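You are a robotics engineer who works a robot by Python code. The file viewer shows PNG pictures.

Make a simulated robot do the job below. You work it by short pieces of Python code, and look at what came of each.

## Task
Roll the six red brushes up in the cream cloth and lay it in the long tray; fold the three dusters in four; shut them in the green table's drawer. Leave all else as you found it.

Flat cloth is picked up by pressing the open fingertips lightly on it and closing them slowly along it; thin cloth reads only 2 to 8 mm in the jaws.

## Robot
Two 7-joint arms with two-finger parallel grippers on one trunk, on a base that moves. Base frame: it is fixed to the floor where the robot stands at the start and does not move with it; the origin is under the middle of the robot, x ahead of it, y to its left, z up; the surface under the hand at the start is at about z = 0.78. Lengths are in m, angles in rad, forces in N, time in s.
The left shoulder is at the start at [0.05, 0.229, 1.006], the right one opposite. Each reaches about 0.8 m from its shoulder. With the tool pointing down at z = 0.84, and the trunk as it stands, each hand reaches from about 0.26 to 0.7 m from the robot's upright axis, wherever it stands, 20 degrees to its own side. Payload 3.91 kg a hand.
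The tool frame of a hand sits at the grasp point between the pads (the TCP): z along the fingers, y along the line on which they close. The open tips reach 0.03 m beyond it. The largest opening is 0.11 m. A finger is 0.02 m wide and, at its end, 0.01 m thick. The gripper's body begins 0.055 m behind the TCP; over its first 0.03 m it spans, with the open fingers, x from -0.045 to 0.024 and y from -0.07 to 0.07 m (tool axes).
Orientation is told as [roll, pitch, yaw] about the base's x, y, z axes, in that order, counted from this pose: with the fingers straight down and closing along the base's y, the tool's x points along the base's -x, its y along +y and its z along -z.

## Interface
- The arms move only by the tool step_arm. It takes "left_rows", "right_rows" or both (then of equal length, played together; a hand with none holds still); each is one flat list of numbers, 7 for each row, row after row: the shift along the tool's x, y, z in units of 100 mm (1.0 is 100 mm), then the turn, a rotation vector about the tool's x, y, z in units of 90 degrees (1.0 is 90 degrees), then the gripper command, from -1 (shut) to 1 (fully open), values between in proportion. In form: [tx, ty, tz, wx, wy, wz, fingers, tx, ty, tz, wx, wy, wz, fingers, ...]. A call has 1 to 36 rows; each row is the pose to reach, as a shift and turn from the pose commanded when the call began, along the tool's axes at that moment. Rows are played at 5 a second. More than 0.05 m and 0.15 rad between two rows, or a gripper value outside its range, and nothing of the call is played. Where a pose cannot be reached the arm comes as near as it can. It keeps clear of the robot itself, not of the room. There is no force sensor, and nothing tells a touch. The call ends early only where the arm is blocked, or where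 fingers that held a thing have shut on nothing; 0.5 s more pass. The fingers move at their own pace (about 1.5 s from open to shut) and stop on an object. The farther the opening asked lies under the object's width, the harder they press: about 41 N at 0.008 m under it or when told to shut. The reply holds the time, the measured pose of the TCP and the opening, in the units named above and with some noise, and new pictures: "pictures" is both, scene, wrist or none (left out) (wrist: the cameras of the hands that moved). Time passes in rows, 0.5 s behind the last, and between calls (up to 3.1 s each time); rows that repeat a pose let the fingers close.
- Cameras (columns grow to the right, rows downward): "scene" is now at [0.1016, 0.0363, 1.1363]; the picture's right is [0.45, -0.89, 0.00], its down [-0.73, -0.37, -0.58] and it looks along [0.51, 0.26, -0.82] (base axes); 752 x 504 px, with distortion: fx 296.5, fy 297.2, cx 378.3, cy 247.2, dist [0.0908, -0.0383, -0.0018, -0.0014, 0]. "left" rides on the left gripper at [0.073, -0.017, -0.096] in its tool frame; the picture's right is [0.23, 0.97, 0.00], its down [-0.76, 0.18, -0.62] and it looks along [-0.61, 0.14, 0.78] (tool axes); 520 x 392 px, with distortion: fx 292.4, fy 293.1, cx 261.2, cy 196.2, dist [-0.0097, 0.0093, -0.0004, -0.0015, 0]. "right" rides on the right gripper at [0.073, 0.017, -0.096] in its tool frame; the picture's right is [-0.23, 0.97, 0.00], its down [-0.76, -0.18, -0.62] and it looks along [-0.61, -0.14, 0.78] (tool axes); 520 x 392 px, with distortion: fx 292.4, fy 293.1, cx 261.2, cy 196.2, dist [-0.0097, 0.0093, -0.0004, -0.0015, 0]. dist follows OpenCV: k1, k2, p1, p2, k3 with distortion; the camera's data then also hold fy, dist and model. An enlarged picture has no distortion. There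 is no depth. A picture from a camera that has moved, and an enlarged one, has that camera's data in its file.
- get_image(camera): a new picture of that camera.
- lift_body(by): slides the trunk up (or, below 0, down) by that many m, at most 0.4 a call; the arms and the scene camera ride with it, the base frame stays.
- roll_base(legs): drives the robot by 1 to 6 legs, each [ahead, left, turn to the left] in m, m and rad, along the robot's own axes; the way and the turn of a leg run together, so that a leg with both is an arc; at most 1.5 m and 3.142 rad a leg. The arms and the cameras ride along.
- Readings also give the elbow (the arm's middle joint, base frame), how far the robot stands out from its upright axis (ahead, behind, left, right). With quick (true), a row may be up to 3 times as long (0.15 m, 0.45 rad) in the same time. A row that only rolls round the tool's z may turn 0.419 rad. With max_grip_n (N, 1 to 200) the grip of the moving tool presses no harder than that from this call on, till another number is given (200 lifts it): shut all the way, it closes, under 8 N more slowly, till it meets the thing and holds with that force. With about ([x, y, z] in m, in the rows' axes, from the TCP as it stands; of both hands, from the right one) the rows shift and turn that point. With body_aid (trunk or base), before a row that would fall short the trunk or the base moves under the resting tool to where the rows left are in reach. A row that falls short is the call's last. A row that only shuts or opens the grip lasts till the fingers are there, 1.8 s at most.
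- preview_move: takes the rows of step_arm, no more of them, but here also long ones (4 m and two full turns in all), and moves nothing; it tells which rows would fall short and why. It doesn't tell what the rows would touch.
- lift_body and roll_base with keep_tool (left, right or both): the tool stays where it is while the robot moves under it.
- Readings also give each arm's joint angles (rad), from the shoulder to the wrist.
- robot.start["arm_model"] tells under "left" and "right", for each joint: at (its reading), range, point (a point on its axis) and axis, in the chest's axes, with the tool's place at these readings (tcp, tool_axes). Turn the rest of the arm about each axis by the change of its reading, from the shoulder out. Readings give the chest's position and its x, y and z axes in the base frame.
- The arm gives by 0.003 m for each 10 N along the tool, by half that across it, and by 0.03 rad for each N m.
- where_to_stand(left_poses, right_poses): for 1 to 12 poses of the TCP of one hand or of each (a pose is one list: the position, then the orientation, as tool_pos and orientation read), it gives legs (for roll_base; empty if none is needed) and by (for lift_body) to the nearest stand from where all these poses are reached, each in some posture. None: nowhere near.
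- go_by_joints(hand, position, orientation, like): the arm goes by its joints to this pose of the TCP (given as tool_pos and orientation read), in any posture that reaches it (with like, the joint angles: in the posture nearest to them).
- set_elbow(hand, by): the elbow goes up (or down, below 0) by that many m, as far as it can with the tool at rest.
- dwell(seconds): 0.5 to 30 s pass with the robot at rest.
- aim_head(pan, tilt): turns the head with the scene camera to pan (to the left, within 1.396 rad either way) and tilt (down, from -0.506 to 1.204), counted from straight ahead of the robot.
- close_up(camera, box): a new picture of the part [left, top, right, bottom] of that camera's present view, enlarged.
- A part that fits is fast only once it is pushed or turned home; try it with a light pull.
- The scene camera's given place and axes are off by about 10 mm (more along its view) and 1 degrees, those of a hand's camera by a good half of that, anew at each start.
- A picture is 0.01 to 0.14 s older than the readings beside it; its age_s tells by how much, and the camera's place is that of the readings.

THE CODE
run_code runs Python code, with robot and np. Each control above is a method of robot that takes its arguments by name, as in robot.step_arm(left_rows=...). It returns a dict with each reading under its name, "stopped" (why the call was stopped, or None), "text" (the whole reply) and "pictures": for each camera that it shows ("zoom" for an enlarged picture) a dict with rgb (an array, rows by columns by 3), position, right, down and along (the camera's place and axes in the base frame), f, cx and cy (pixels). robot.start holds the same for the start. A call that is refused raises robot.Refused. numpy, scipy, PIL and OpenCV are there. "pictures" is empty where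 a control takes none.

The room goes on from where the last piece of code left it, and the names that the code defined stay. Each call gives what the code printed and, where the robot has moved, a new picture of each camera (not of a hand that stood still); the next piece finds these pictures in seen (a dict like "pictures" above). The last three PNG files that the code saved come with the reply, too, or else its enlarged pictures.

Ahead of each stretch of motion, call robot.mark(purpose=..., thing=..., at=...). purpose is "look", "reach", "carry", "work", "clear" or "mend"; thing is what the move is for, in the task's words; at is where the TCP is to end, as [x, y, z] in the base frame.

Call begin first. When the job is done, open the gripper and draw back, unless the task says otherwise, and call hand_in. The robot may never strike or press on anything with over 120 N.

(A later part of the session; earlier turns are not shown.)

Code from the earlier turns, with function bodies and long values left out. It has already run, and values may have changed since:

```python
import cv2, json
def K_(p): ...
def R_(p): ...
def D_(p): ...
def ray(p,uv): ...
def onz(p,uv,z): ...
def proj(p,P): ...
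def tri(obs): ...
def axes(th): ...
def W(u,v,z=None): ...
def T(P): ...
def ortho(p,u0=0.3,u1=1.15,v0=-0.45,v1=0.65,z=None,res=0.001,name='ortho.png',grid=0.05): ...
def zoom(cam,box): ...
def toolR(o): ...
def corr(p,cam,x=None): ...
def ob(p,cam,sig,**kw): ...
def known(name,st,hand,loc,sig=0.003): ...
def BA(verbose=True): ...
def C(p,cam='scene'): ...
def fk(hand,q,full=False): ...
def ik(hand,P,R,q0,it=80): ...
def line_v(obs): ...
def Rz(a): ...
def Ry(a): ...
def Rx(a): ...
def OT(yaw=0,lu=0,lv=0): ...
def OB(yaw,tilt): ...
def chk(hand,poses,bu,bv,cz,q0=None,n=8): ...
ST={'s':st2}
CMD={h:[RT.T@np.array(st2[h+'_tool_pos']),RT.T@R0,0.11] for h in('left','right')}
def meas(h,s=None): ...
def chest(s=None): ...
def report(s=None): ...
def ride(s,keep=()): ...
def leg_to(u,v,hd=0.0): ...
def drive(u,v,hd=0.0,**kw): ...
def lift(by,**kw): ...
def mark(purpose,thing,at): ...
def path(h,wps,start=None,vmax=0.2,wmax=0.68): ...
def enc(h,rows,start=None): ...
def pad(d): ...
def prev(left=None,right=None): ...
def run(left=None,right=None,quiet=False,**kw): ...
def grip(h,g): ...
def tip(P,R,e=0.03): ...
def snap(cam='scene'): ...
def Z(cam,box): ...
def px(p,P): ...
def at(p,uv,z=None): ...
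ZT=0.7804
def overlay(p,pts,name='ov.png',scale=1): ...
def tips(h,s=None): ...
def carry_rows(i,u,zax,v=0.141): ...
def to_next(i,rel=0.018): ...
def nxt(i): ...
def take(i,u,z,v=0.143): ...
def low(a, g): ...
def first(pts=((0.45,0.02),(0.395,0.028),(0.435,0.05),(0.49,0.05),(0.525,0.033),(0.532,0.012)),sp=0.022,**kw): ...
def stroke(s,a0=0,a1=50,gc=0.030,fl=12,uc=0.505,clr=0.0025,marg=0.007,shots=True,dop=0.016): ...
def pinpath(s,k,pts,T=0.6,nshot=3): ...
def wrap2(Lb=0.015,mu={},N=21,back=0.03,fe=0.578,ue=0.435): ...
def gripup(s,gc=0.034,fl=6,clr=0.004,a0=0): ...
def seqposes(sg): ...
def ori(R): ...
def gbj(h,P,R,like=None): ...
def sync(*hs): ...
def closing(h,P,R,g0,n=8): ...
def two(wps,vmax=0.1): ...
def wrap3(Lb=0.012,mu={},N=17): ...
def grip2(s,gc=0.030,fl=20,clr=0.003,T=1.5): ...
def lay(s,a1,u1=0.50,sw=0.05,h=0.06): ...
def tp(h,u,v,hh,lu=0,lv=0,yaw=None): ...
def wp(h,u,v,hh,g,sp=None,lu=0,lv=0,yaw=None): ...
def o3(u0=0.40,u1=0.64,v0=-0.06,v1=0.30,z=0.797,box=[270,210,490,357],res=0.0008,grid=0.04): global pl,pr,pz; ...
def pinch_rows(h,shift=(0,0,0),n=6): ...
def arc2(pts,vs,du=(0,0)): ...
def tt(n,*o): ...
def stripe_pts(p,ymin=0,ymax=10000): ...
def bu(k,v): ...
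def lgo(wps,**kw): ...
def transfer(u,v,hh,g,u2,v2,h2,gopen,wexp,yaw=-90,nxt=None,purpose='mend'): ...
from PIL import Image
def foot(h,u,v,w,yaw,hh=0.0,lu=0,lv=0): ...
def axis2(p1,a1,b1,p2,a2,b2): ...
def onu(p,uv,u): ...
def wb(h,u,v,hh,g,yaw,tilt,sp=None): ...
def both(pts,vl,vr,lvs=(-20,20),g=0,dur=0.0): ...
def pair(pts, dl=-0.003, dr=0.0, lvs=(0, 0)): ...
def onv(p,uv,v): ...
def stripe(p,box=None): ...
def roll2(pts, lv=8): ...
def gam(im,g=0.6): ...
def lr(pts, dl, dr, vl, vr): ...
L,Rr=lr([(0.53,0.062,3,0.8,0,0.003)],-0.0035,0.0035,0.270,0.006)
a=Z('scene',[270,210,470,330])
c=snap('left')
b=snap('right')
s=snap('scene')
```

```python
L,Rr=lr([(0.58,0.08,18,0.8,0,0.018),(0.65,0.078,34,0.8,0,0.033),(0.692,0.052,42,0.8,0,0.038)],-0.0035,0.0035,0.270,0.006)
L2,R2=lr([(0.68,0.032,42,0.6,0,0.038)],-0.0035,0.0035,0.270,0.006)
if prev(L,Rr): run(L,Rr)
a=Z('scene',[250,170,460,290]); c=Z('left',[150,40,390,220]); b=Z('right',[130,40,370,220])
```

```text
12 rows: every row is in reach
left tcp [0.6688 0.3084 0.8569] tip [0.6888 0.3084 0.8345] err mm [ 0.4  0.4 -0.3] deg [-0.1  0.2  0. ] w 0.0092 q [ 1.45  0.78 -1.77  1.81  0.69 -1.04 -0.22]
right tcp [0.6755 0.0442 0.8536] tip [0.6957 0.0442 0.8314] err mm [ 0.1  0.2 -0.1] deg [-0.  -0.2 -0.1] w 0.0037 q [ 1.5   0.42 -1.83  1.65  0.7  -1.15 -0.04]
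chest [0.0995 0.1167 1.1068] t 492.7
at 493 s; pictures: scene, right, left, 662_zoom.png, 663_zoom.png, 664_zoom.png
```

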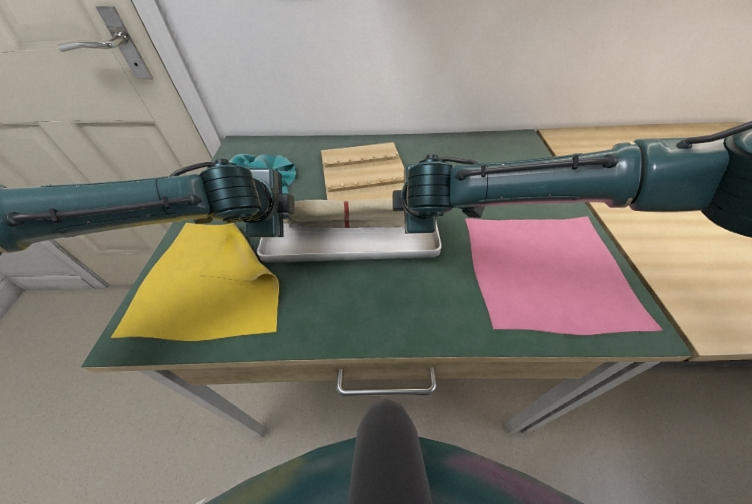

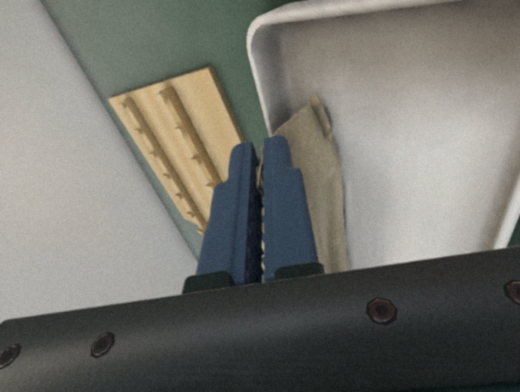

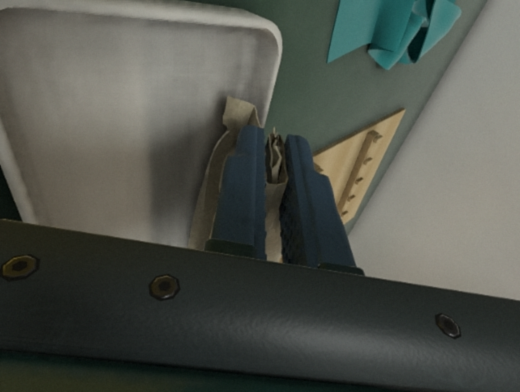

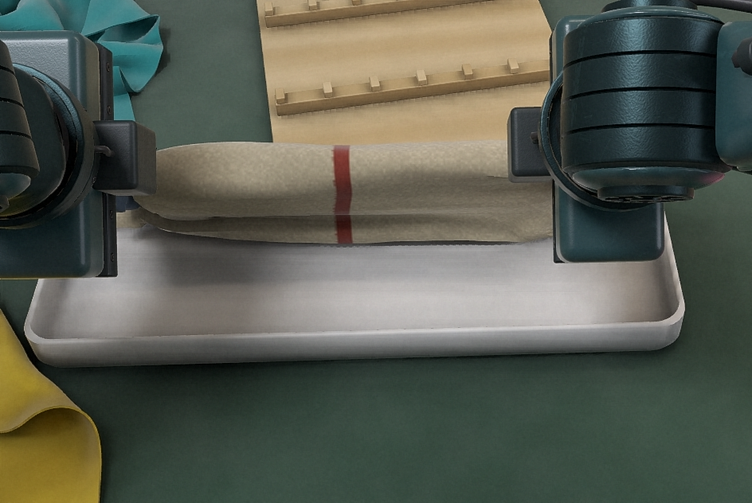

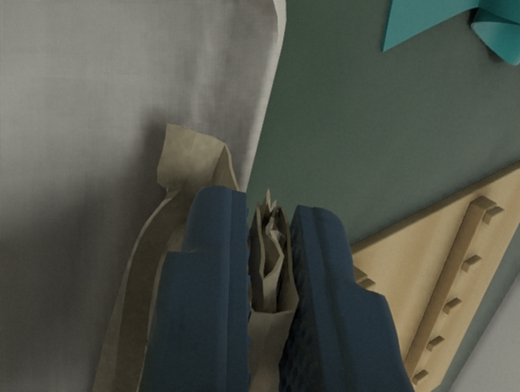

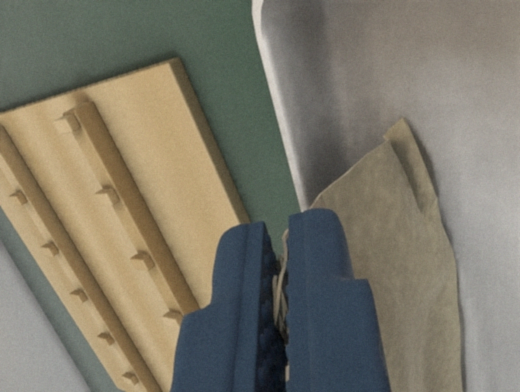

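```python
L,Rr=lr([(0.682,0.039,44,0.6,0,0.038),(0.663,0.026,44,0.6,0,0.038),(0.644,0.017,40,0.6,0,0.038)],-0.0035,0.0035,0.270,0.006)
if prev(L,Rr): run(L,Rr)
a=Z('scene',[250,190,460,310]); c=Z('left',[150,40,390,220]); b=Z('right',[130,40,370,220])
```

```text
9 rows: every row is in reach
left tcp [0.621  0.3084 0.8229] tip [0.6403 0.3084 0.8   ] err mm [-0.2  0.4  0. ] deg [ 0.1 -0.1  0. ] w 0.0092 q [ 1.37  0.84 -1.79  1.94  0.58 -1.09 -0.13]
right tcp [0.6292 0.0444 0.8198] tip [0.6485 0.0443 0.7968] err mm [1.  0.4 0.4] deg [-0.1  0.  -0.2] w 0.0037 q [ 1.43  0.45 -1.86  1.78  0.63 -1.21  0.06]
chest [0.0994 0.1168 1.1068] t 495.1
at 496 s; pictures: scene, right, left, 668_zoom.png, 669_zoom.png, 670_zoom.png
```

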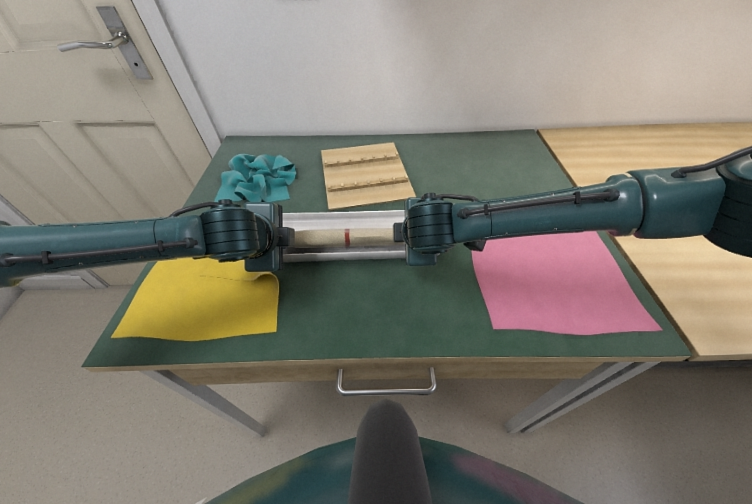

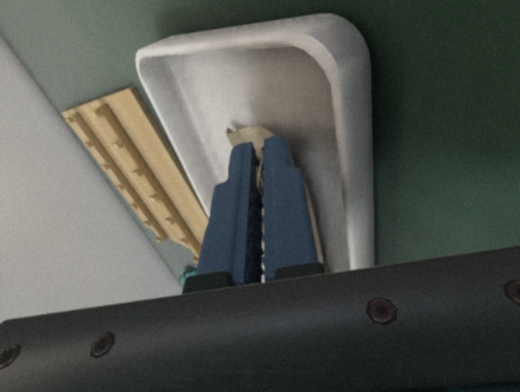

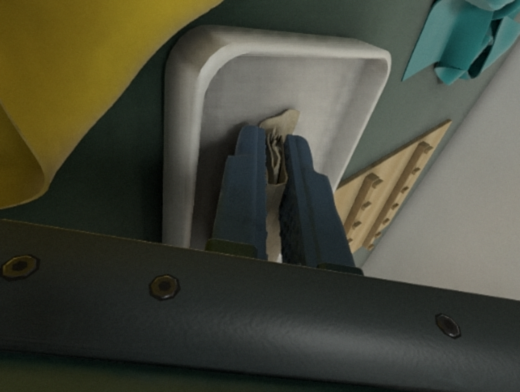

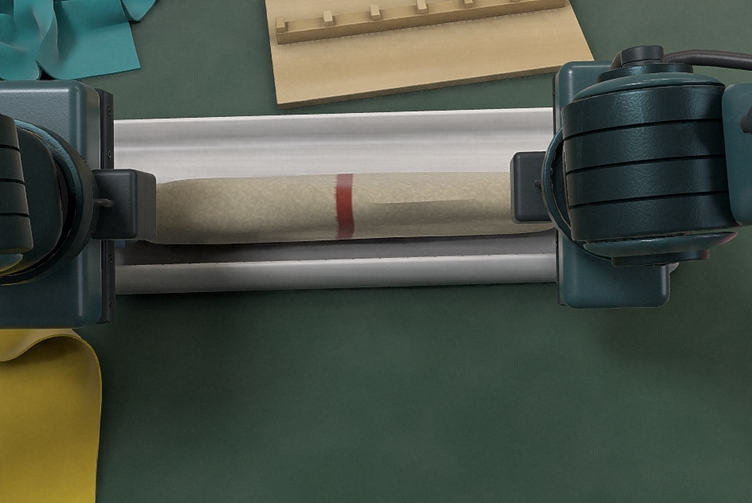

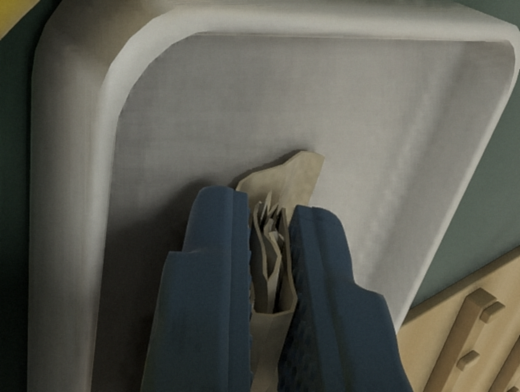

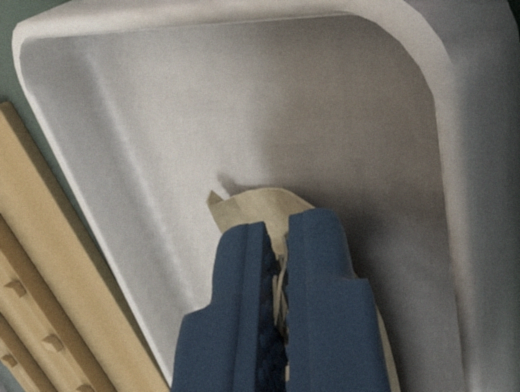

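```python
L,Rr=lr([(0.641,0.011,25,0.5,0,0.038),(0.642,0.008,0,0.8,0,0.038)],-0.0035,0.0035,0.270,0.006)
run(L,Rr,quiet=True); print(meas('left')[0]-CMD['left'][0],meas('right')[0]-CMD['right'][0])
L,Rr=lr([(0.643,0.009,0,0.4,0.018,0.038),(0.644,0.010,0,0.6,0.036,0.038)],-0.0035,0.0035,0.270,0.006)
L+=path('left',[wp('left',0.641,0.325,0.016,0.04,('t',0.6)),wp('left',0.64,0.345,0.06,0.04,('t',0.6),lv=-12)],start=L[-1])
Rr+=path('right',[wp('right',0.648,0.028,0.016,0.04,('t',0.6)),wp('right',0.648,0.008,0.06,0.04,('t',0.6),lv=12)],start=Rr[-1])
mark('clear','rolled cream cloth',L[-1][0])
run(L,Rr)
a=Z('scene',[250,180,460,300]); c=Z('left',[150,60,390,240]); b=Z('right',[130,60,370,240])
```

```text
[ 0.0005 -0.0004  0.0014] [0.0006 0.0004 0.0009]
left tcp [0.64   0.3519 0.8719] tip [0.6401 0.3457 0.8425] err mm [ 0.   0.7 -0.3] deg [ 0.1 -0.2  0.2] w 0.0388 q [ 1.49  0.77 -1.6   1.39  1.7  -1.36 -0.98]
right tcp [0.6481 0.0021 0.8684] tip [0.6483 0.0083 0.8391] err mm [ 0.1  0.3 -0.3] deg [-0.  -0.3 -0.2] w 0.0391 q [ 1.48  0.5  -1.59  1.32  1.65 -1.34 -0.77]
chest [0.0992 0.1165 1.106 ] t 505.8
at 506 s; pictures: scene, right, left, 674_zoom.png, 675_zoom.png, 676_zoom.png
```

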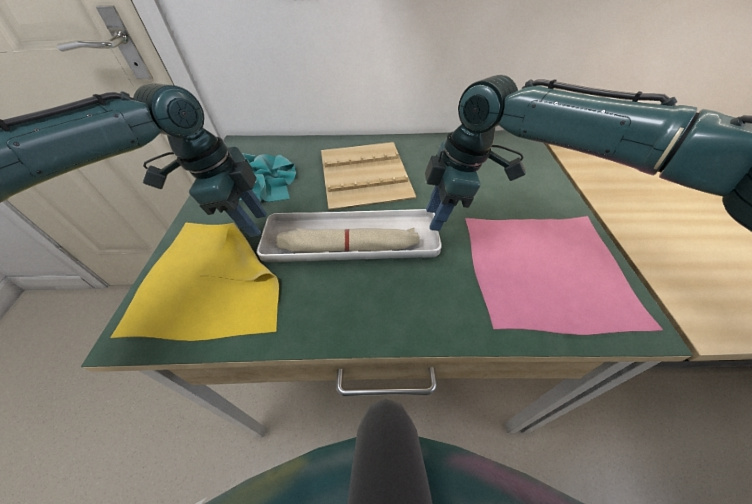

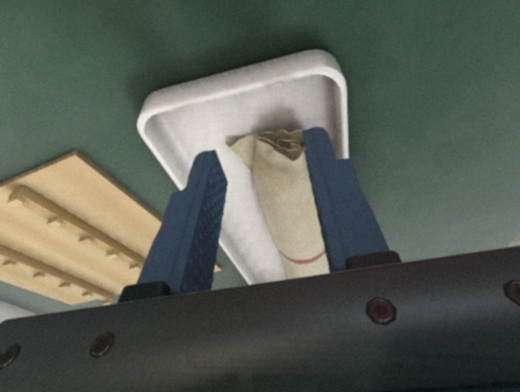

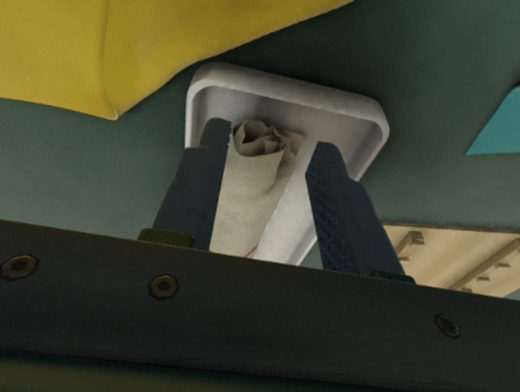

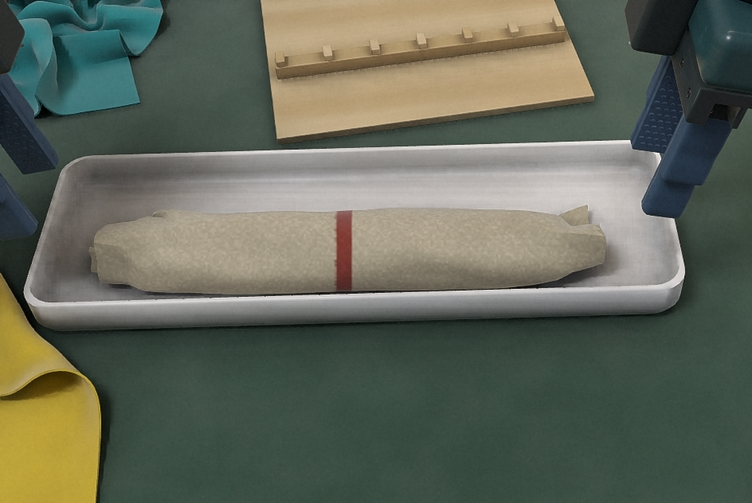

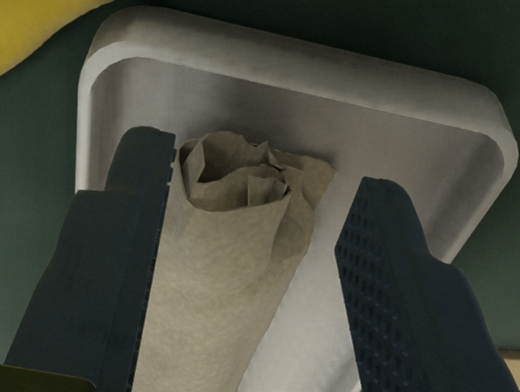

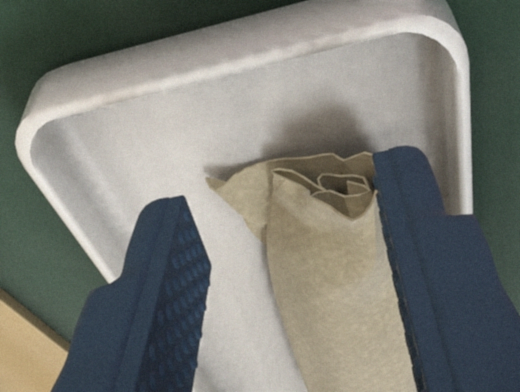

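```python
c1=Z('left',[222,105,312,175]); b1=Z('right',[222,112,312,182]); a1=Z('scene',[265,212,435,262])
Image.fromarray(np.hstack([gam(c1['rgb'][::-1,::-1],0.6),gam(b1['rgb'][::-1,::-1],0.9)])).resize((1560,588),Image.LANCZOS).save('/tmp/ends.png'); Image.fromarray(a1['rgb']).save('/tmp/se.png')
print([at(a,p,ZT+h)[:2] for p,h in (((344,291),0.014),((344,211),0.025),((92,255),0.015),((606,245),0.015))])
```

```text
[array([0.6131, 0.1834]), array([0.664 , 0.1852]), array([0.6429, 0.3286]), array([0.6425, 0.0361])]
at 506 s; pictures: ends.png, se.png
```

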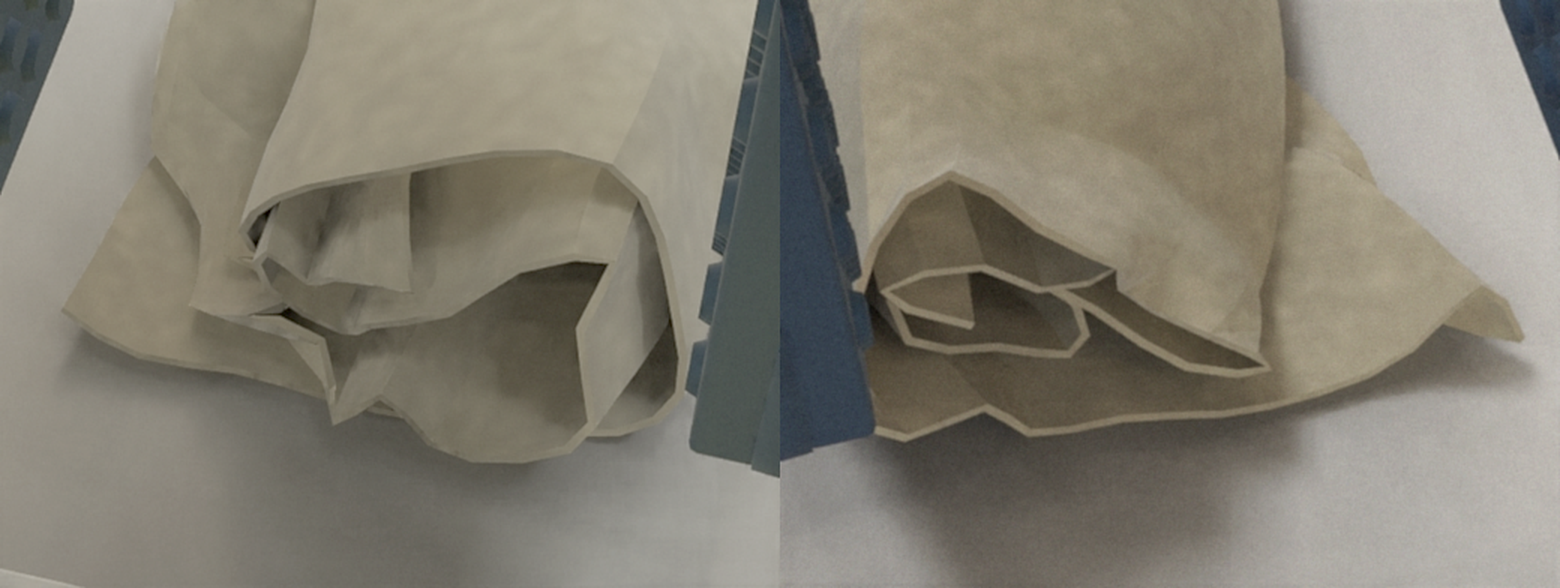

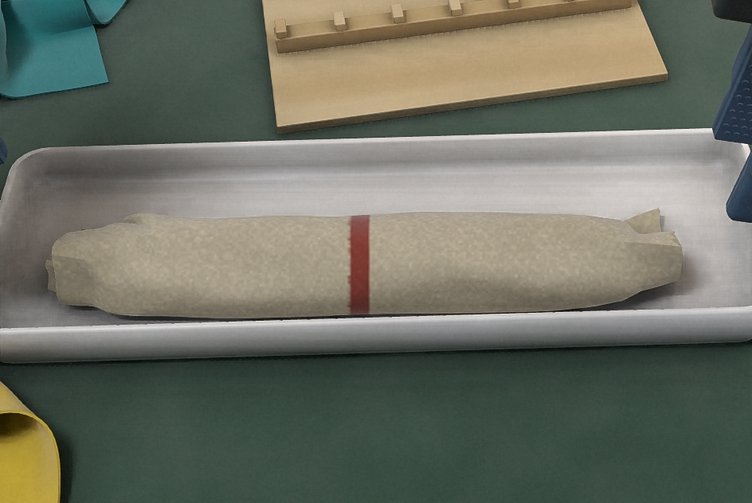

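```python
mark('reach','pink duster',tp('left',0.70,-0.085,0.05)[0])
drive(0.099,-0.20)
s=snap('scene'); a=Z('scene',[270,195,500,350])
ortho(s,0.38,0.78,-0.42,0.02,z=ZT+0.002,res=0.0006,grid=0.02)
```

```text
left tcp [0.64   0.0363 0.8721] tip [0.6401 0.0301 0.8427] err mm [0.1 0.3 0. ] deg [ 0.2 -0.2  0.2] w 0.0388 q [ 1.49  0.77 -1.6   1.39  1.7  -1.36 -0.98]
right tcp [ 0.6481 -0.3131  0.8686] tip [ 0.6482 -0.3069  0.8393] err mm [ 0.1  0.4 -0.1] deg [-0.  -0.3 -0.1] w 0.0391 q [ 1.48  0.5  -1.59  1.32  1.65 -1.34 -0.77]
chest [ 0.0992 -0.1987  1.1059] t 509.2
at 509 s; pictures: scene, right, left, ortho.png
```

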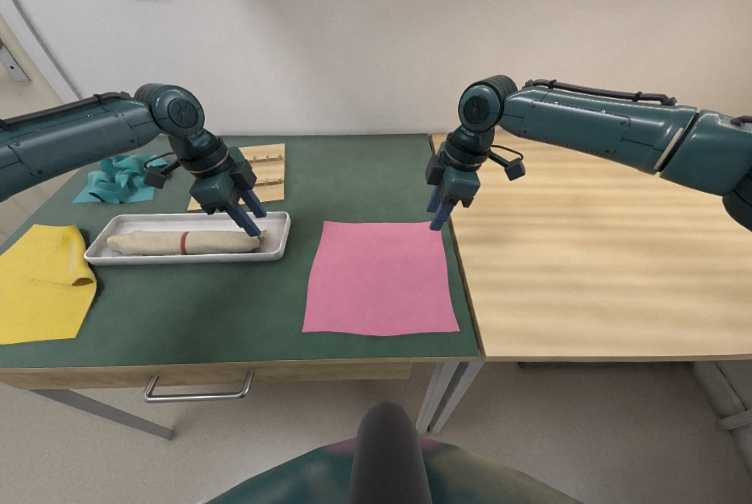

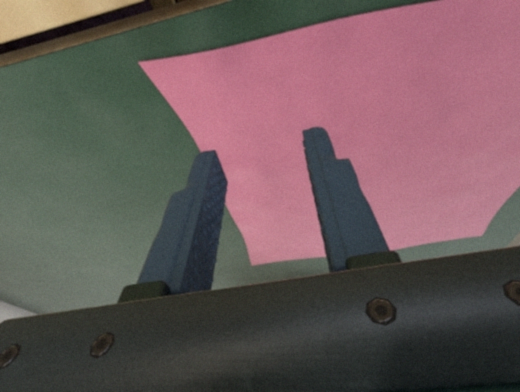

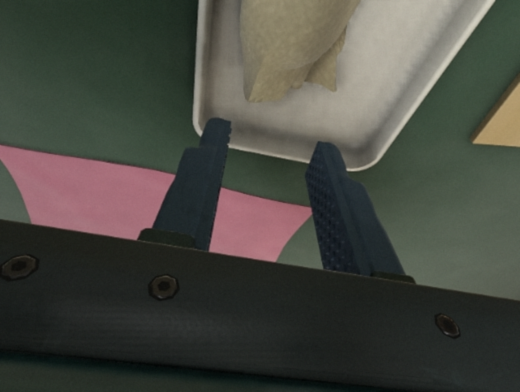

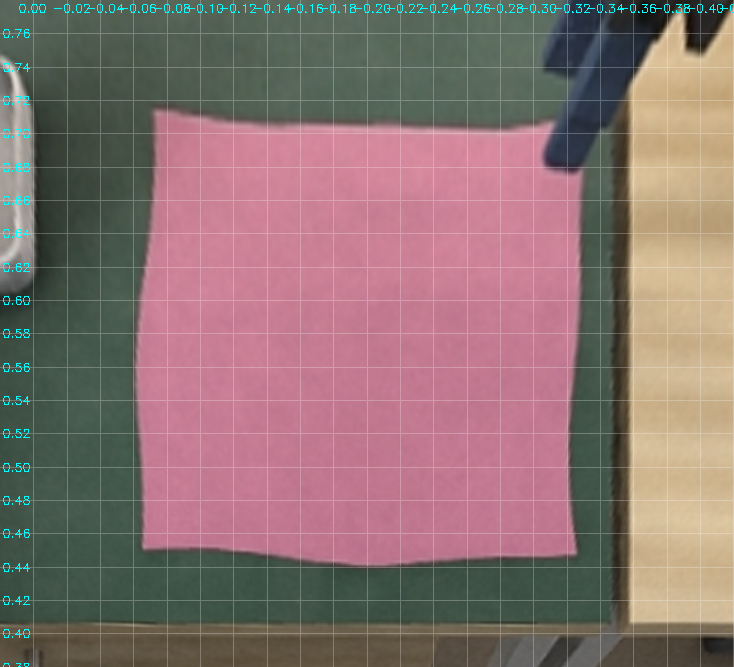

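```python
L=path('left',[wp('left',0.68,-0.04,0.06,0.028,('t',0.6),lv=-5),wp('left',0.702,-0.083,0.035,0.024,('t',0.7))])
Rr=path('right',[wp('right',0.68,-0.315,0.055,0.028,('t',0.6),lv=5),wp('right',0.700,-0.322,0.035,0.024,('t',0.7))])
if prev(L,Rr): run(L,Rr)
c=Z('left',[190,50,370,185]); b=Z('right',[150,50,330,185])
def cmask(p,col):
    hsv=cv2.cvtColor(np.ascontiguousarray(p['rgb']),cv2.COLOR_RGB2HSV); H,S,V=[hsv[...,i].astype(int) for i in range(3)]
    if col=='pink': m=((H>150)|(H<5))&(S>45)&(V>60)
    elif col=='yellow': m=(H>17)&(H<35)&(S>130)&(V>40)
    elif col=='teal': m=(H>82)&(H<100)&(S>95)&(V>60)
    return cv2.morphologyEx(m.astype(np.uint8),cv2.MORPH_OPEN,np.ones((3,3),np.uint8))
def outline(p,col,z,eps=3):
    cs,_=cv2.findContours(cmask(p,col),cv2.RETR_EXTERNAL,cv2.CHAIN_APPROX_NONE); cc=max(cs,key=cv2.contourArea)
    return [(tuple(int(x) for x in q[0]),at(p,tuple(q[0]),z)[:2].round(4).tolist()) for q in cv2.approxPolyDP(cc,eps,True)]
print(outline(c,'pink',ZT+0.005)); print(outline(b,'pink',ZT+0.001))
Image.fromarray(np.hstack([c['rgb'],b['rgb']])).save('/tmp/ends.png')
```

```text
7 rows: every row is in reach
left tcp [ 0.7026 -0.0834  0.8484] tip [ 0.7027 -0.0834  0.8184] err mm [ 0.6 -0.4  0.5] deg [ 0.1 -0.1  0.1] w 0.0245 q [ 1.48  0.23 -1.65  0.88  1.57 -1.44 -0.91]
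right tcp [ 0.7004 -0.3221  0.8443] tip [ 0.7005 -0.3222  0.8143] err mm [ 0.4 -0.1 -0.1] deg [-0.1 -0.1 -0.1] w 0.0231 q [ 1.48  0.26 -1.66  0.91  1.56 -1.43 -0.91]
chest [ 0.0991 -0.199   1.1059] t 511.2
[((0, 106), [0.6599, -0.0794]), ((0, 391), [0.6656, -0.1444]), ((19, 391), [0.6698, -0.1434]), ((28, 344), [0.6705, -0.13]), ((45, 295), [0.6726, -0.1168]), ((75, 292), [0.6787, -0.1146]), ((82, 254), [0.6788, -0.1055]), ((95, 219), [0.6802, -0.0973]), ((105, 209), [0.6818, -0.0947]), ((119, 206), [0.6843, -0.0934]), ((164, 220), [0.6936, -0.0942]), ((166, 240), [0.6948, -0.0984]), ((158, 283), [0.6953, -0.1084]), ((161, 298), [0.6966, -0.1117]), ((155, 313), [0.6961, -0.1156]), ((158, 331), [0.6976, -0.1199]), ((152, 346), [0.6971, -0.1241]), ((155, 367), [0.6989, -0.1294]), ((148, 391), [0.6987, -0.1364]), ((176, 391), [0.7049, -0.1349]), ((255, 223), [0.7113, -0.0906]), ((273, 175), [0.712, -0.0802]), ((114, 138), [0.6811, -0.0804])]
[((519, 101), [0.6575, -0.3366]), ((258, 140), [0.7055, -0.3405]), ((337, 312), [0.6993, -0.3008]), ((365, 391), [0.6976, -0.2789]), ((401, 391), [0.6896, -0.277]), ((401, 360), [0.6881, -0.2855]), ((394, 342), [0.6888, -0.2906]), ((397, 324), [0.6873, -0.295]), ((392, 319), [0.6881, -0.2965]), ((393, 294), [0.6868, -0.3025]), ((387, 282), [0.6875, -0.3056]), ((387, 247), [0.6861, -0.3134]), ((418, 235), [0.6795, -0.3146]), ((440, 235), [0.6752, -0.3136]), ((453, 243), [0.6729, -0.3113]), ((465, 269), [0.6713, -0.3049]), ((477, 326), [0.6706, -0.2906]), ((507, 327), [0.6643, -0.2889]), ((519, 354), [0.6624, -0.2812])]
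at 511 s; pictures: scene, right, left, ends.png
```

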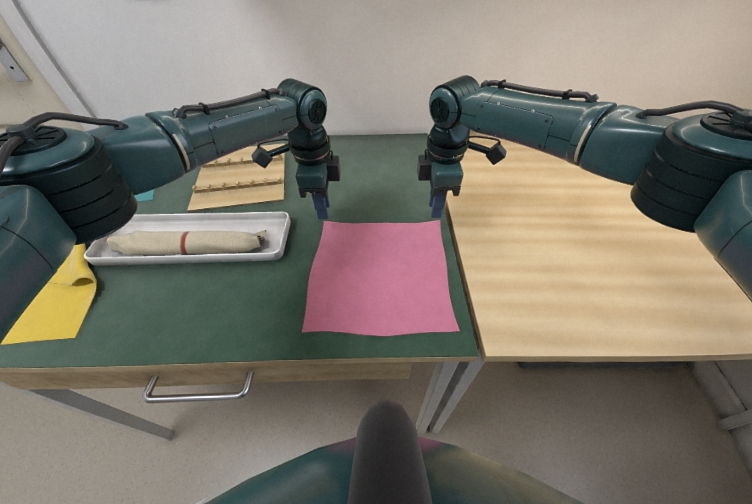

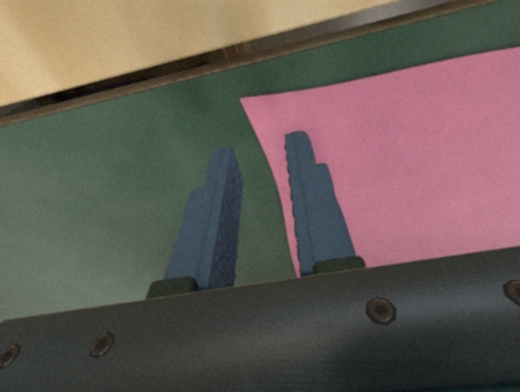

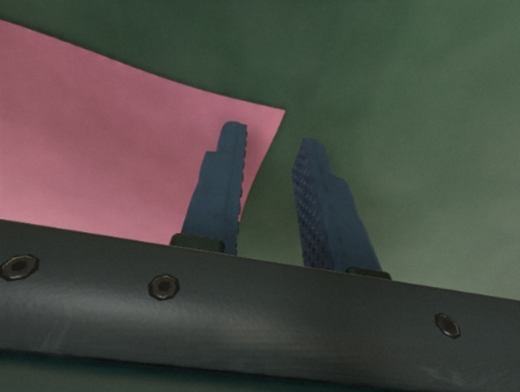

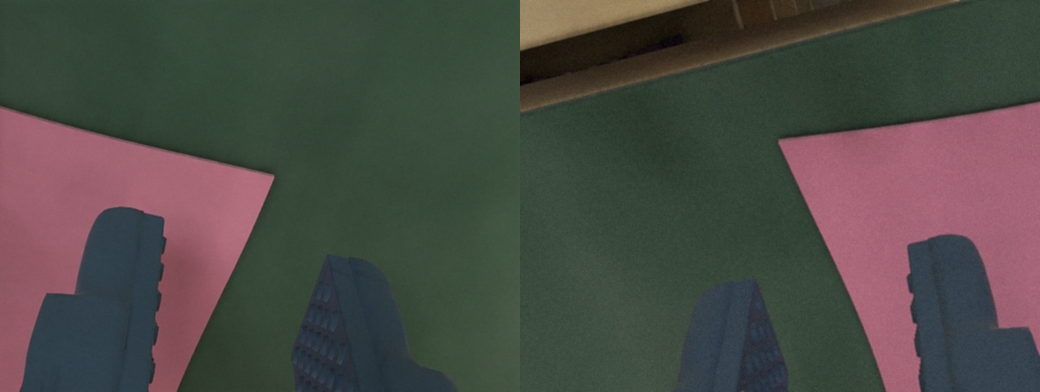

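```python
def pinch2(pl,pr,sl,sr,hh=(-0.001,-0.001),g=(0.024,0.024),n=4,**kw):
    # pl,pr=(u,v); sl,sr shifts while closing
    L=path('left',[wp('left',*pl,0.012,g[0],('t',0.6),**kw.get('kl',{})),wp('left',*pl,hh[0],g[0],('t',0.6),**kw.get('kl',{}))]) if pl else None
    R=path('right',[wp('right',*pr,0.012,g[1],('t',0.6),**kw.get('kr',{})),wp('right',*pr,hh[1],g[1],('t',0.6),**kw.get('kr',{}))]) if pr else None
    run(L,R,quiet=True); print('press',[(h,(meas(h)[0]-CMD[h][0]).round(4)) for h,p in (('left',pl),('right',pr)) if p])
    run(pinch_rows('left',sl,n) if pl else None,pinch_rows('right',sr,n) if pr else None,quiet=True)
    w=(ST['s']['left_grip_width'],ST['s']['right_grip_width']); print('w',w); return w
w=pinch2((0.699,-0.088),(0.697,-0.329),(-0.009,0,0),(-0.009,0,0))
assert min(w)>0.0008
mark('work','pink duster',tp('left',0.465,-0.08,0.005)[0])
L=path('left',[wp('left',0.687,-0.088,0.015,0,('t',0.4)),wp('left',0.672,-0.087,0.05,0,('t',0.5))])
Rr=path('right',[wp('right',0.685,-0.329,0.015,0,('t',0.4)),wp('right',0.67,-0.329,0.05,0,('t',0.5))])
run(L,Rr)
a=Z('scene',[280,180,490,345])
```

```text
press [('left', array([ 0.0005, -0.    ,  0.0019])), ('right', array([ 0.0005, -0.0001,  0.001 ]))]
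w (0.0, 0.0)
Traceback (most recent call last):
  File "code214", line 9, in <module>
    assert min(w)>0.0008
           ^^^^^^^^^^^^^
AssertionError
at 514 s; pictures: scene, right, left
```

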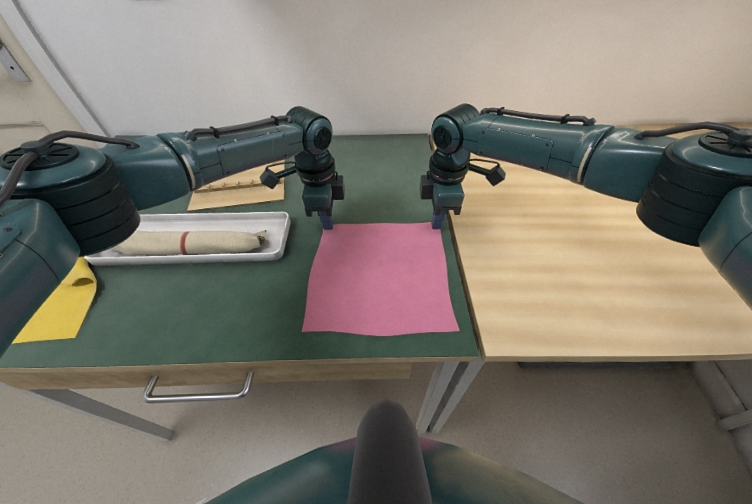

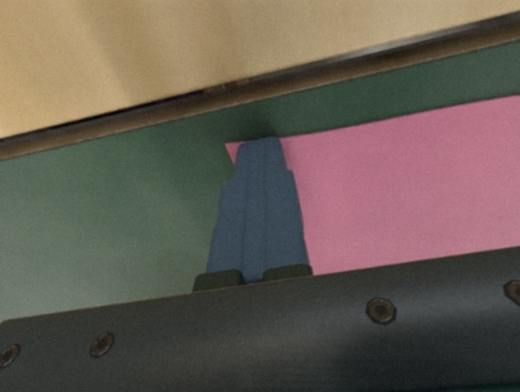

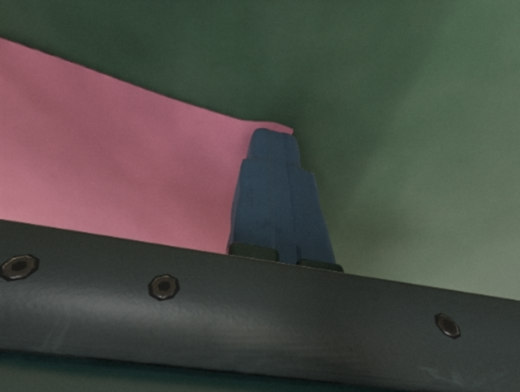

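```python
mark('mend','pink duster',tp('left',0.687,-0.088,0.0)[0])
L=path('left',[wp('left',0.689,-0.088,0.010,0.004,('t',0.4)),wp('left',0.686,-0.089,0.012,0.036,('t',0.6)),wp('left',0.686,-0.089,-0.0025,0.036,('t',0.7))])
Rr=path('right',[wp('right',0.687,-0.329,0.010,0.004,('t',0.4)),wp('right',0.684,-0.328,0.012,0.036,('t',0.6)),wp('right',0.684,-0.328,-0.0035,0.036,('t',0.7))])
run(L,Rr,quiet=True); print('press',[(h,(meas(h)[0]-CMD[h][0]).round(4)) for h in ('left','right')],ST['s']['left_grip_width'],ST['s']['right_grip_width'])
run(pinch_rows('left',(-0.012,0,0),8),pinch_rows('right',(-0.012,0,0),8))
c=Z('left',[190,70,370,205]); b=Z('right',[170,70,350,205]); Image.fromarray(np.hstack([c['rgb'],b['rgb']])).save('/tmp/ends.png')
```

```text
press [('left', array([0.0008, 0.0005, 0.0032])), ('right', array([ 0.0004, -0.0003,  0.0033]))] 0.0354 0.036
left tcp [ 0.6761 -0.0897  0.8134] tip [ 0.6764 -0.0899  0.7834] err mm [ 2.1 -0.7  3. ] deg [-0.3 -0.5  0.1] w 0.002 q [ 1.44  0.29 -1.69  1.04  1.54 -1.36 -0.8 ]
right tcp [ 0.6733 -0.3267  0.8089] tip [ 0.6736 -0.3265  0.7789] err mm [1.3 1.3 3. ] deg [ 0.4 -0.6  0.1] w 0.0017 q [ 1.43  0.35 -1.68  1.09  1.52 -1.35 -0.82]
chest [ 0.0987 -0.1989  1.1061] t 518.3
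at 519 s; pictures: scene, right, left, ends.png
```

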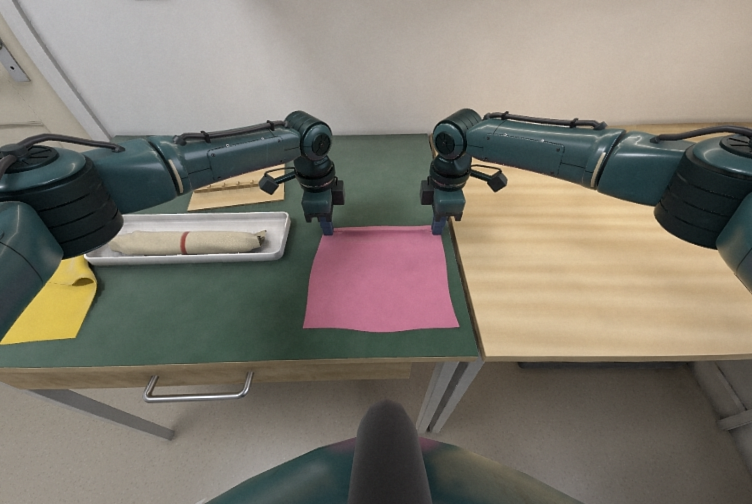

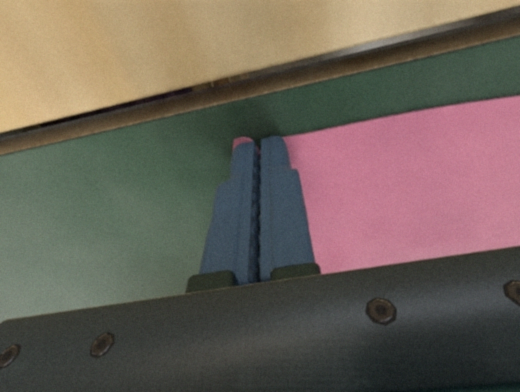

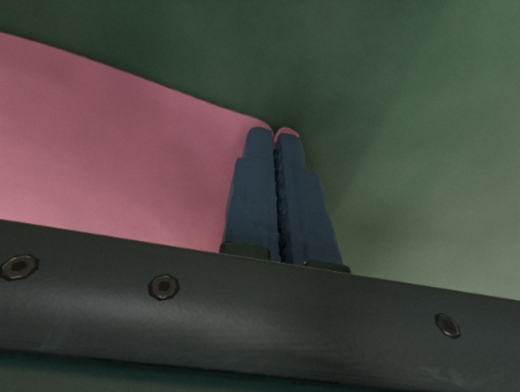

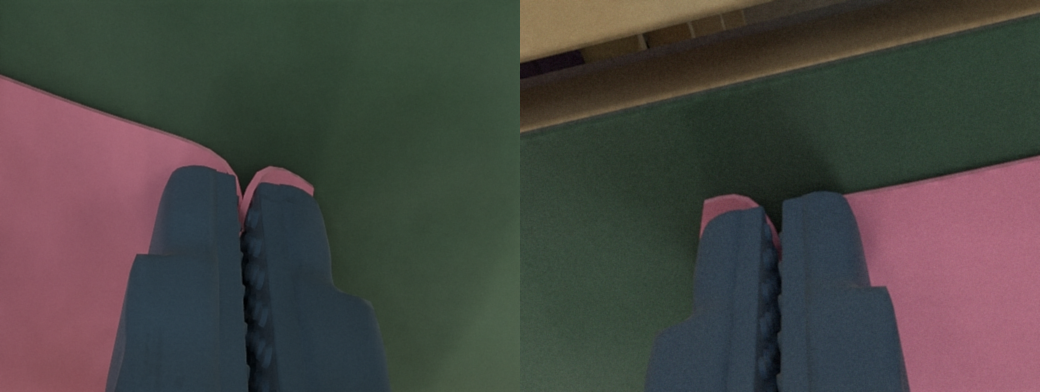

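```python
s=snap('scene'); print(outline(s,'pink',ZT+0.002,2))
mark('work','pink duster',tp('left',0.495,-0.08,0.008)[0])
pts=[(0.672,0.012,0,0.4),(0.655,0.05,3,0.5),(0.60,0.082,10,0.6),(0.545,0.07,20,0.6),(0.508,0.035,30,0.6)]
L=path('left',[wp('left',p[0]+0.001,-0.089+0.0016*(i+1),p[1],0,('t',p[3]),lu=p[2]) for i,p in enumerate(pts)])
Rr=path('right',[wp('right',p[0]-0.001,-0.328+0.0012*(i+1),p[1],0,('t',p[3]),lu=p[2]) for i,p in enumerate(pts)])
if prev(L,Rr): run(L,Rr)
a=Z('scene',[280,220,490,360]); c=Z('left',[130,30,400,230]); b=Z('right',[120,30,390,230])
```

```text
[((440, 235), [0.6628, -0.3264]), ((433, 234), [0.6662, -0.312]), ((429, 225), [0.6935, -0.3069]), ((333, 228), [0.6903, -0.0958]), ((331, 235), [0.6693, -0.0933]), ((322, 235), [0.6698, -0.074]), ((310, 271), [0.5746, -0.0617]), ((303, 327), [0.4589, -0.0667]), ((335, 327), [0.4574, -0.1201]), ((375, 332), [0.447, -0.187]), ((457, 327), [0.4536, -0.3231]), ((458, 322), [0.4625, -0.3265]), ((448, 291), [0.5233, -0.3202])]
14 rows: every row is in reach
left tcp [ 0.4942 -0.0814  0.8432] tip [ 0.5092 -0.0815  0.8172] err mm [ 0.2 -0.4 -0.7] deg [-0.1  0.1  0. ] w 0.002 q [ 1.51  0.68 -1.9   2.28  0.76 -1.4   0.19]
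right tcp [ 0.4921 -0.3212  0.8397] tip [ 0.5071 -0.3212  0.8137] err mm [ 0.1  0.8 -0.7] deg [ 0.1 -0.1 -0.2] w 0.0017 q [ 1.47  0.7  -1.87  2.29  0.74 -1.41  0.17]
chest [ 0.0991 -0.199   1.1058] t 522.2
at 522 s; pictures: scene, right, left, 701_zoom.png, 702_zoom.png, 703_zoom.png
```

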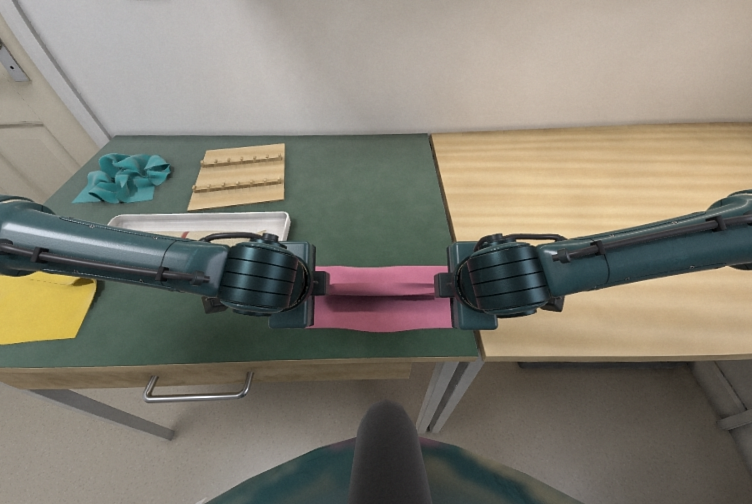

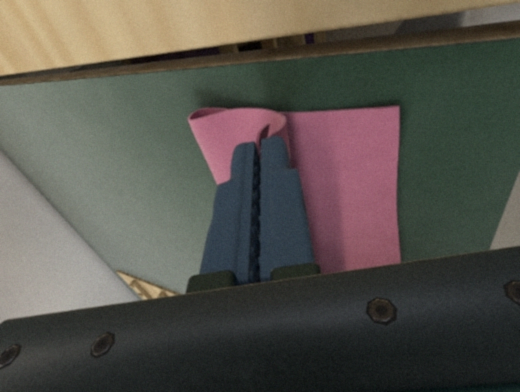

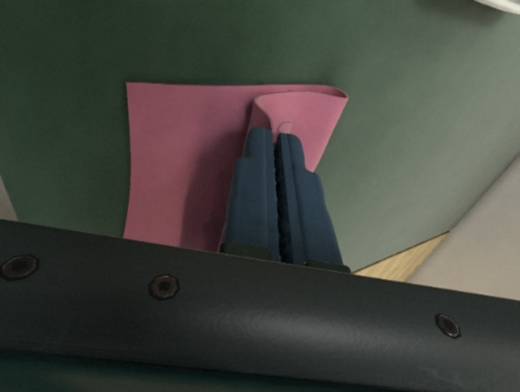

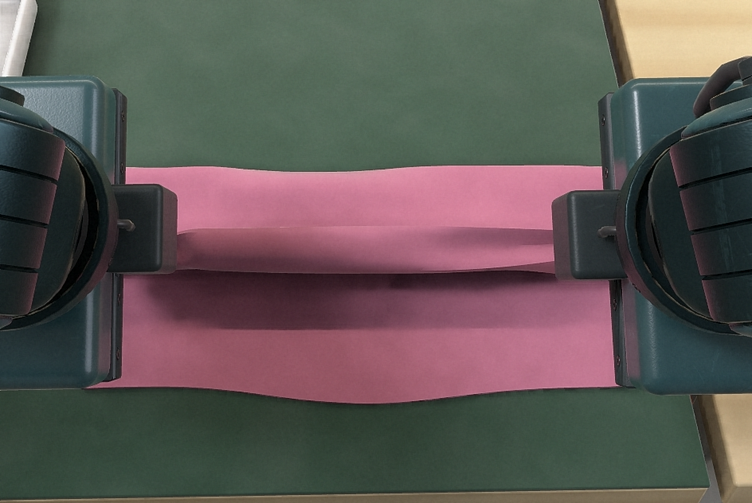

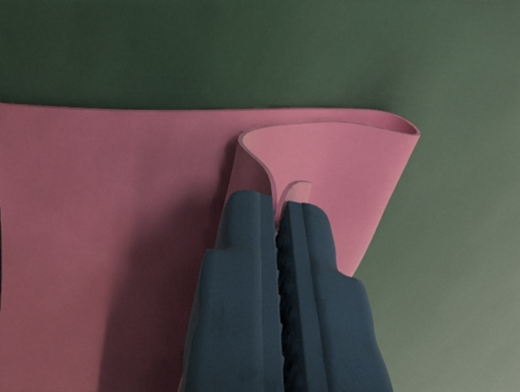

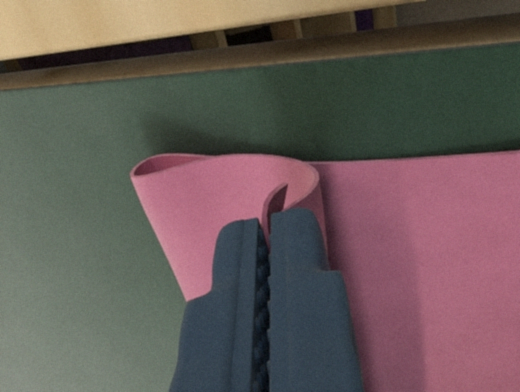

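```python
L=path('left',[wp('left',0.499,-0.081,0.015,0,('t',0.6),lu=32)]); Rr=path('right',[wp('right',0.497,-0.322,0.015,0,('t',0.6),lu=32)])
run(L,Rr)
a=Z('scene',[280,220,490,360]); c=Z('left',[130,30,400,230]); b=Z('right',[120,30,390,230])
print(outline(a,'pink',ZT+0.006,3))
```

```text
left tcp [ 0.4831 -0.0818  0.8231] tip [ 0.4991 -0.0819  0.7977] err mm [-0.  -0.8 -0.2] deg [-0.1 -0.3 -0.1] w 0.002 q [ 1.45  0.66 -1.94  2.3   0.63 -1.42  0.25]
right tcp [ 0.4808 -0.3213  0.8194] tip [ 0.4967 -0.3212  0.794 ] err mm [-0.3  0.7 -0.4] deg [ 0.3 -0.1 -0.1] w 0.0017 q [ 1.41  0.7  -1.92  2.31  0.6  -1.42  0.23]
chest [ 0.099  -0.199   1.1057] t 523.3
[((597, 166), [0.5773, -0.325]), ((441, 165), [0.58, -0.2418]), ((357, 172), [0.5764, -0.1967]), ((274, 172), [0.5775, -0.1522]), ((221, 166), [0.5823, -0.1235]), ((132, 168), [0.5821, -0.0755]), ((131, 251), [0.5293, -0.0815]), ((169, 253), [0.5276, -0.1009]), ((170, 298), [0.5016, -0.104]), ((175, 307), [0.4966, -0.107]), ((172, 313), [0.4933, -0.1058]), ((178, 311), [0.4943, -0.1086]), ((179, 316), [0.4916, -0.1094]), ((182, 304), [0.4982, -0.1102]), ((216, 308), [0.4956, -0.127]), ((437, 310), [0.4922, -0.2341]), ((551, 301), [0.4959, -0.2896]), ((552, 308), [0.4921, -0.2896]), ((453, 315), [0.4893, -0.2416]), ((332, 316), [0.49, -0.1834]), ((302, 321), [0.4876, -0.1689]), ((293, 327), [0.4845, -0.1647]), ((177, 318), [0.4905, -0.1085]), ((182, 324), [0.4872, -0.1112]), ((163, 338), [0.4799, -0.1029]), ((130, 339), [0.4797, -0.0871]), ((129, 386), [0.4556, -0.0897]), ((218, 388), [0.4538, -0.1309]), ((351, 403), [0.4453, -0.192]), ((404, 402), [0.4453, -0.2161]), ((504, 390), [0.4502, -0.2621]), ((608, 387), [0.4507, -0.3097]), ((606, 343), [0.4729, -0.3125]), ((577, 343), [0.4732, -0.2989]), ((567, 337), [0.4764,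 -0.2946]), ((562, 259), [0.5196, -0.2983]), ((572, 254), [0.5224, -0.3037]), ((601, 254), [0.5221, -0.3181])]
at 523 s; pictures: scene, right, left, 706_zoom.png, 707_zoom.png, 708_zoom.png
```

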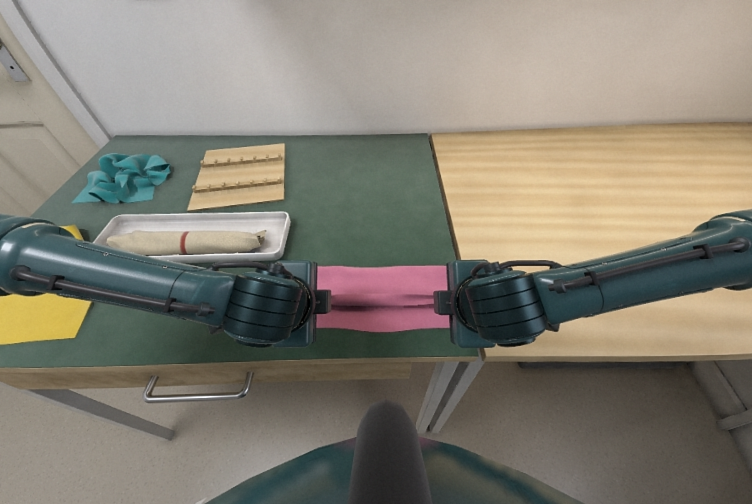

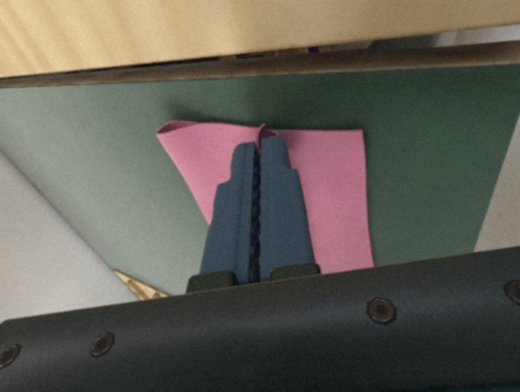

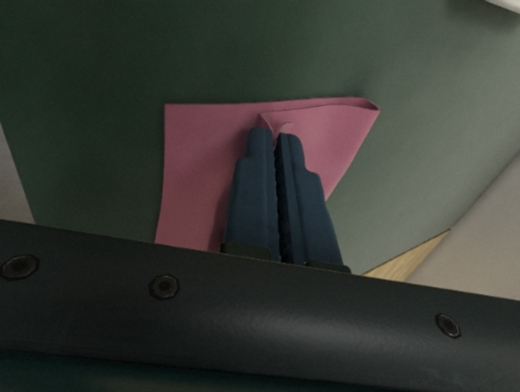

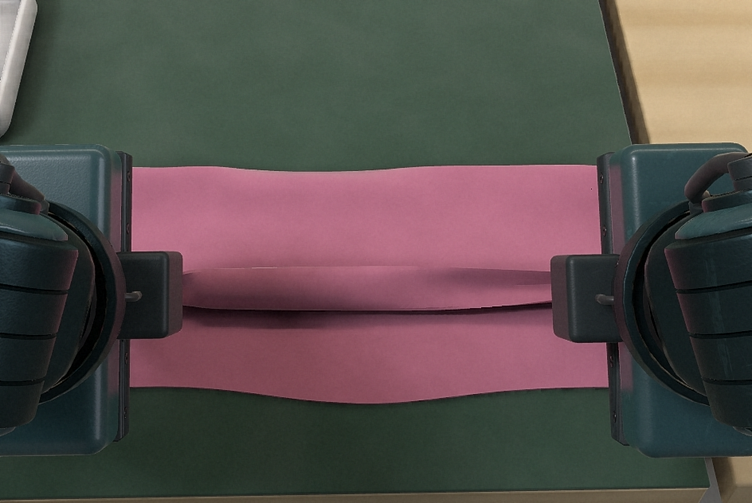

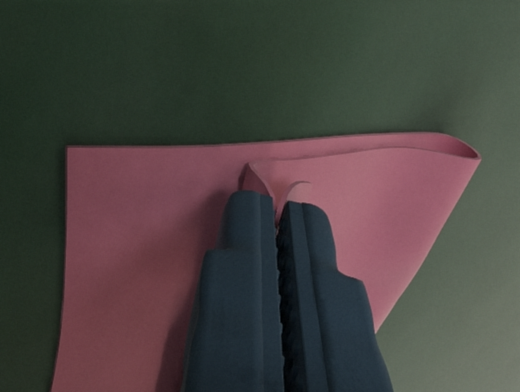

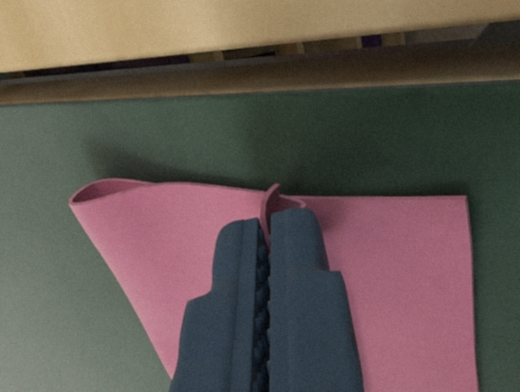

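```python
def release2(du,vl,vr,lu,g=0.034,hs=0.015,up=0.06):
    o=[]
    for h in ('left','right'):
        P,R,_=CMD[h]; t=P+R[:,2]*0.03; u,v=t[0],t[1]; sg=np.sign(du)
        o.append(path(h,[wp(h,u+sg*g*0.55,v,hs+0.002,g,('t',0.8),lu=lu),wp(h,u+du,v,hs+0.003,g,('t',0.6),lu=lu*0.8),wp(h,u+du+sg*0.005,v,up,g,('t',0.5),lu=lu*0.5)]))
    return o
L,Rr=release2(-0.055,0,0,32)
mark('clear','pink duster',L[-1][0])
if prev(L,Rr): run(L,Rr)
a=Z('scene',[280,220,490,360]); c=Z('left',[170,20,440,220]); b=Z('right',[80,20,350,220])
```

```text
10 rows: every row is in reach
left tcp [ 0.4307 -0.0815  0.8708] tip [ 0.439  -0.0814  0.842 ] err mm [-0.  -0.5 -0.9] deg [ 0.1  0.  -0. ] w 0.0323 q [ 1.57  0.7  -1.78  2.39  1.13 -1.47  0.17]
right tcp [ 0.4286 -0.3213  0.8674] tip [ 0.4371 -0.3214  0.8386] err mm [-0.1  0.7 -0.8] deg [-0.  -0.3 -0.2] w 0.035 q [ 1.53  0.72 -1.78  2.41  1.1  -1.48  0.16]
chest [ 0.0991 -0.1989  1.1056] t 525.7
at 526 s; pictures: scene, right, left, 712_zoom.png, 713_zoom.png, 714_zoom.png
```

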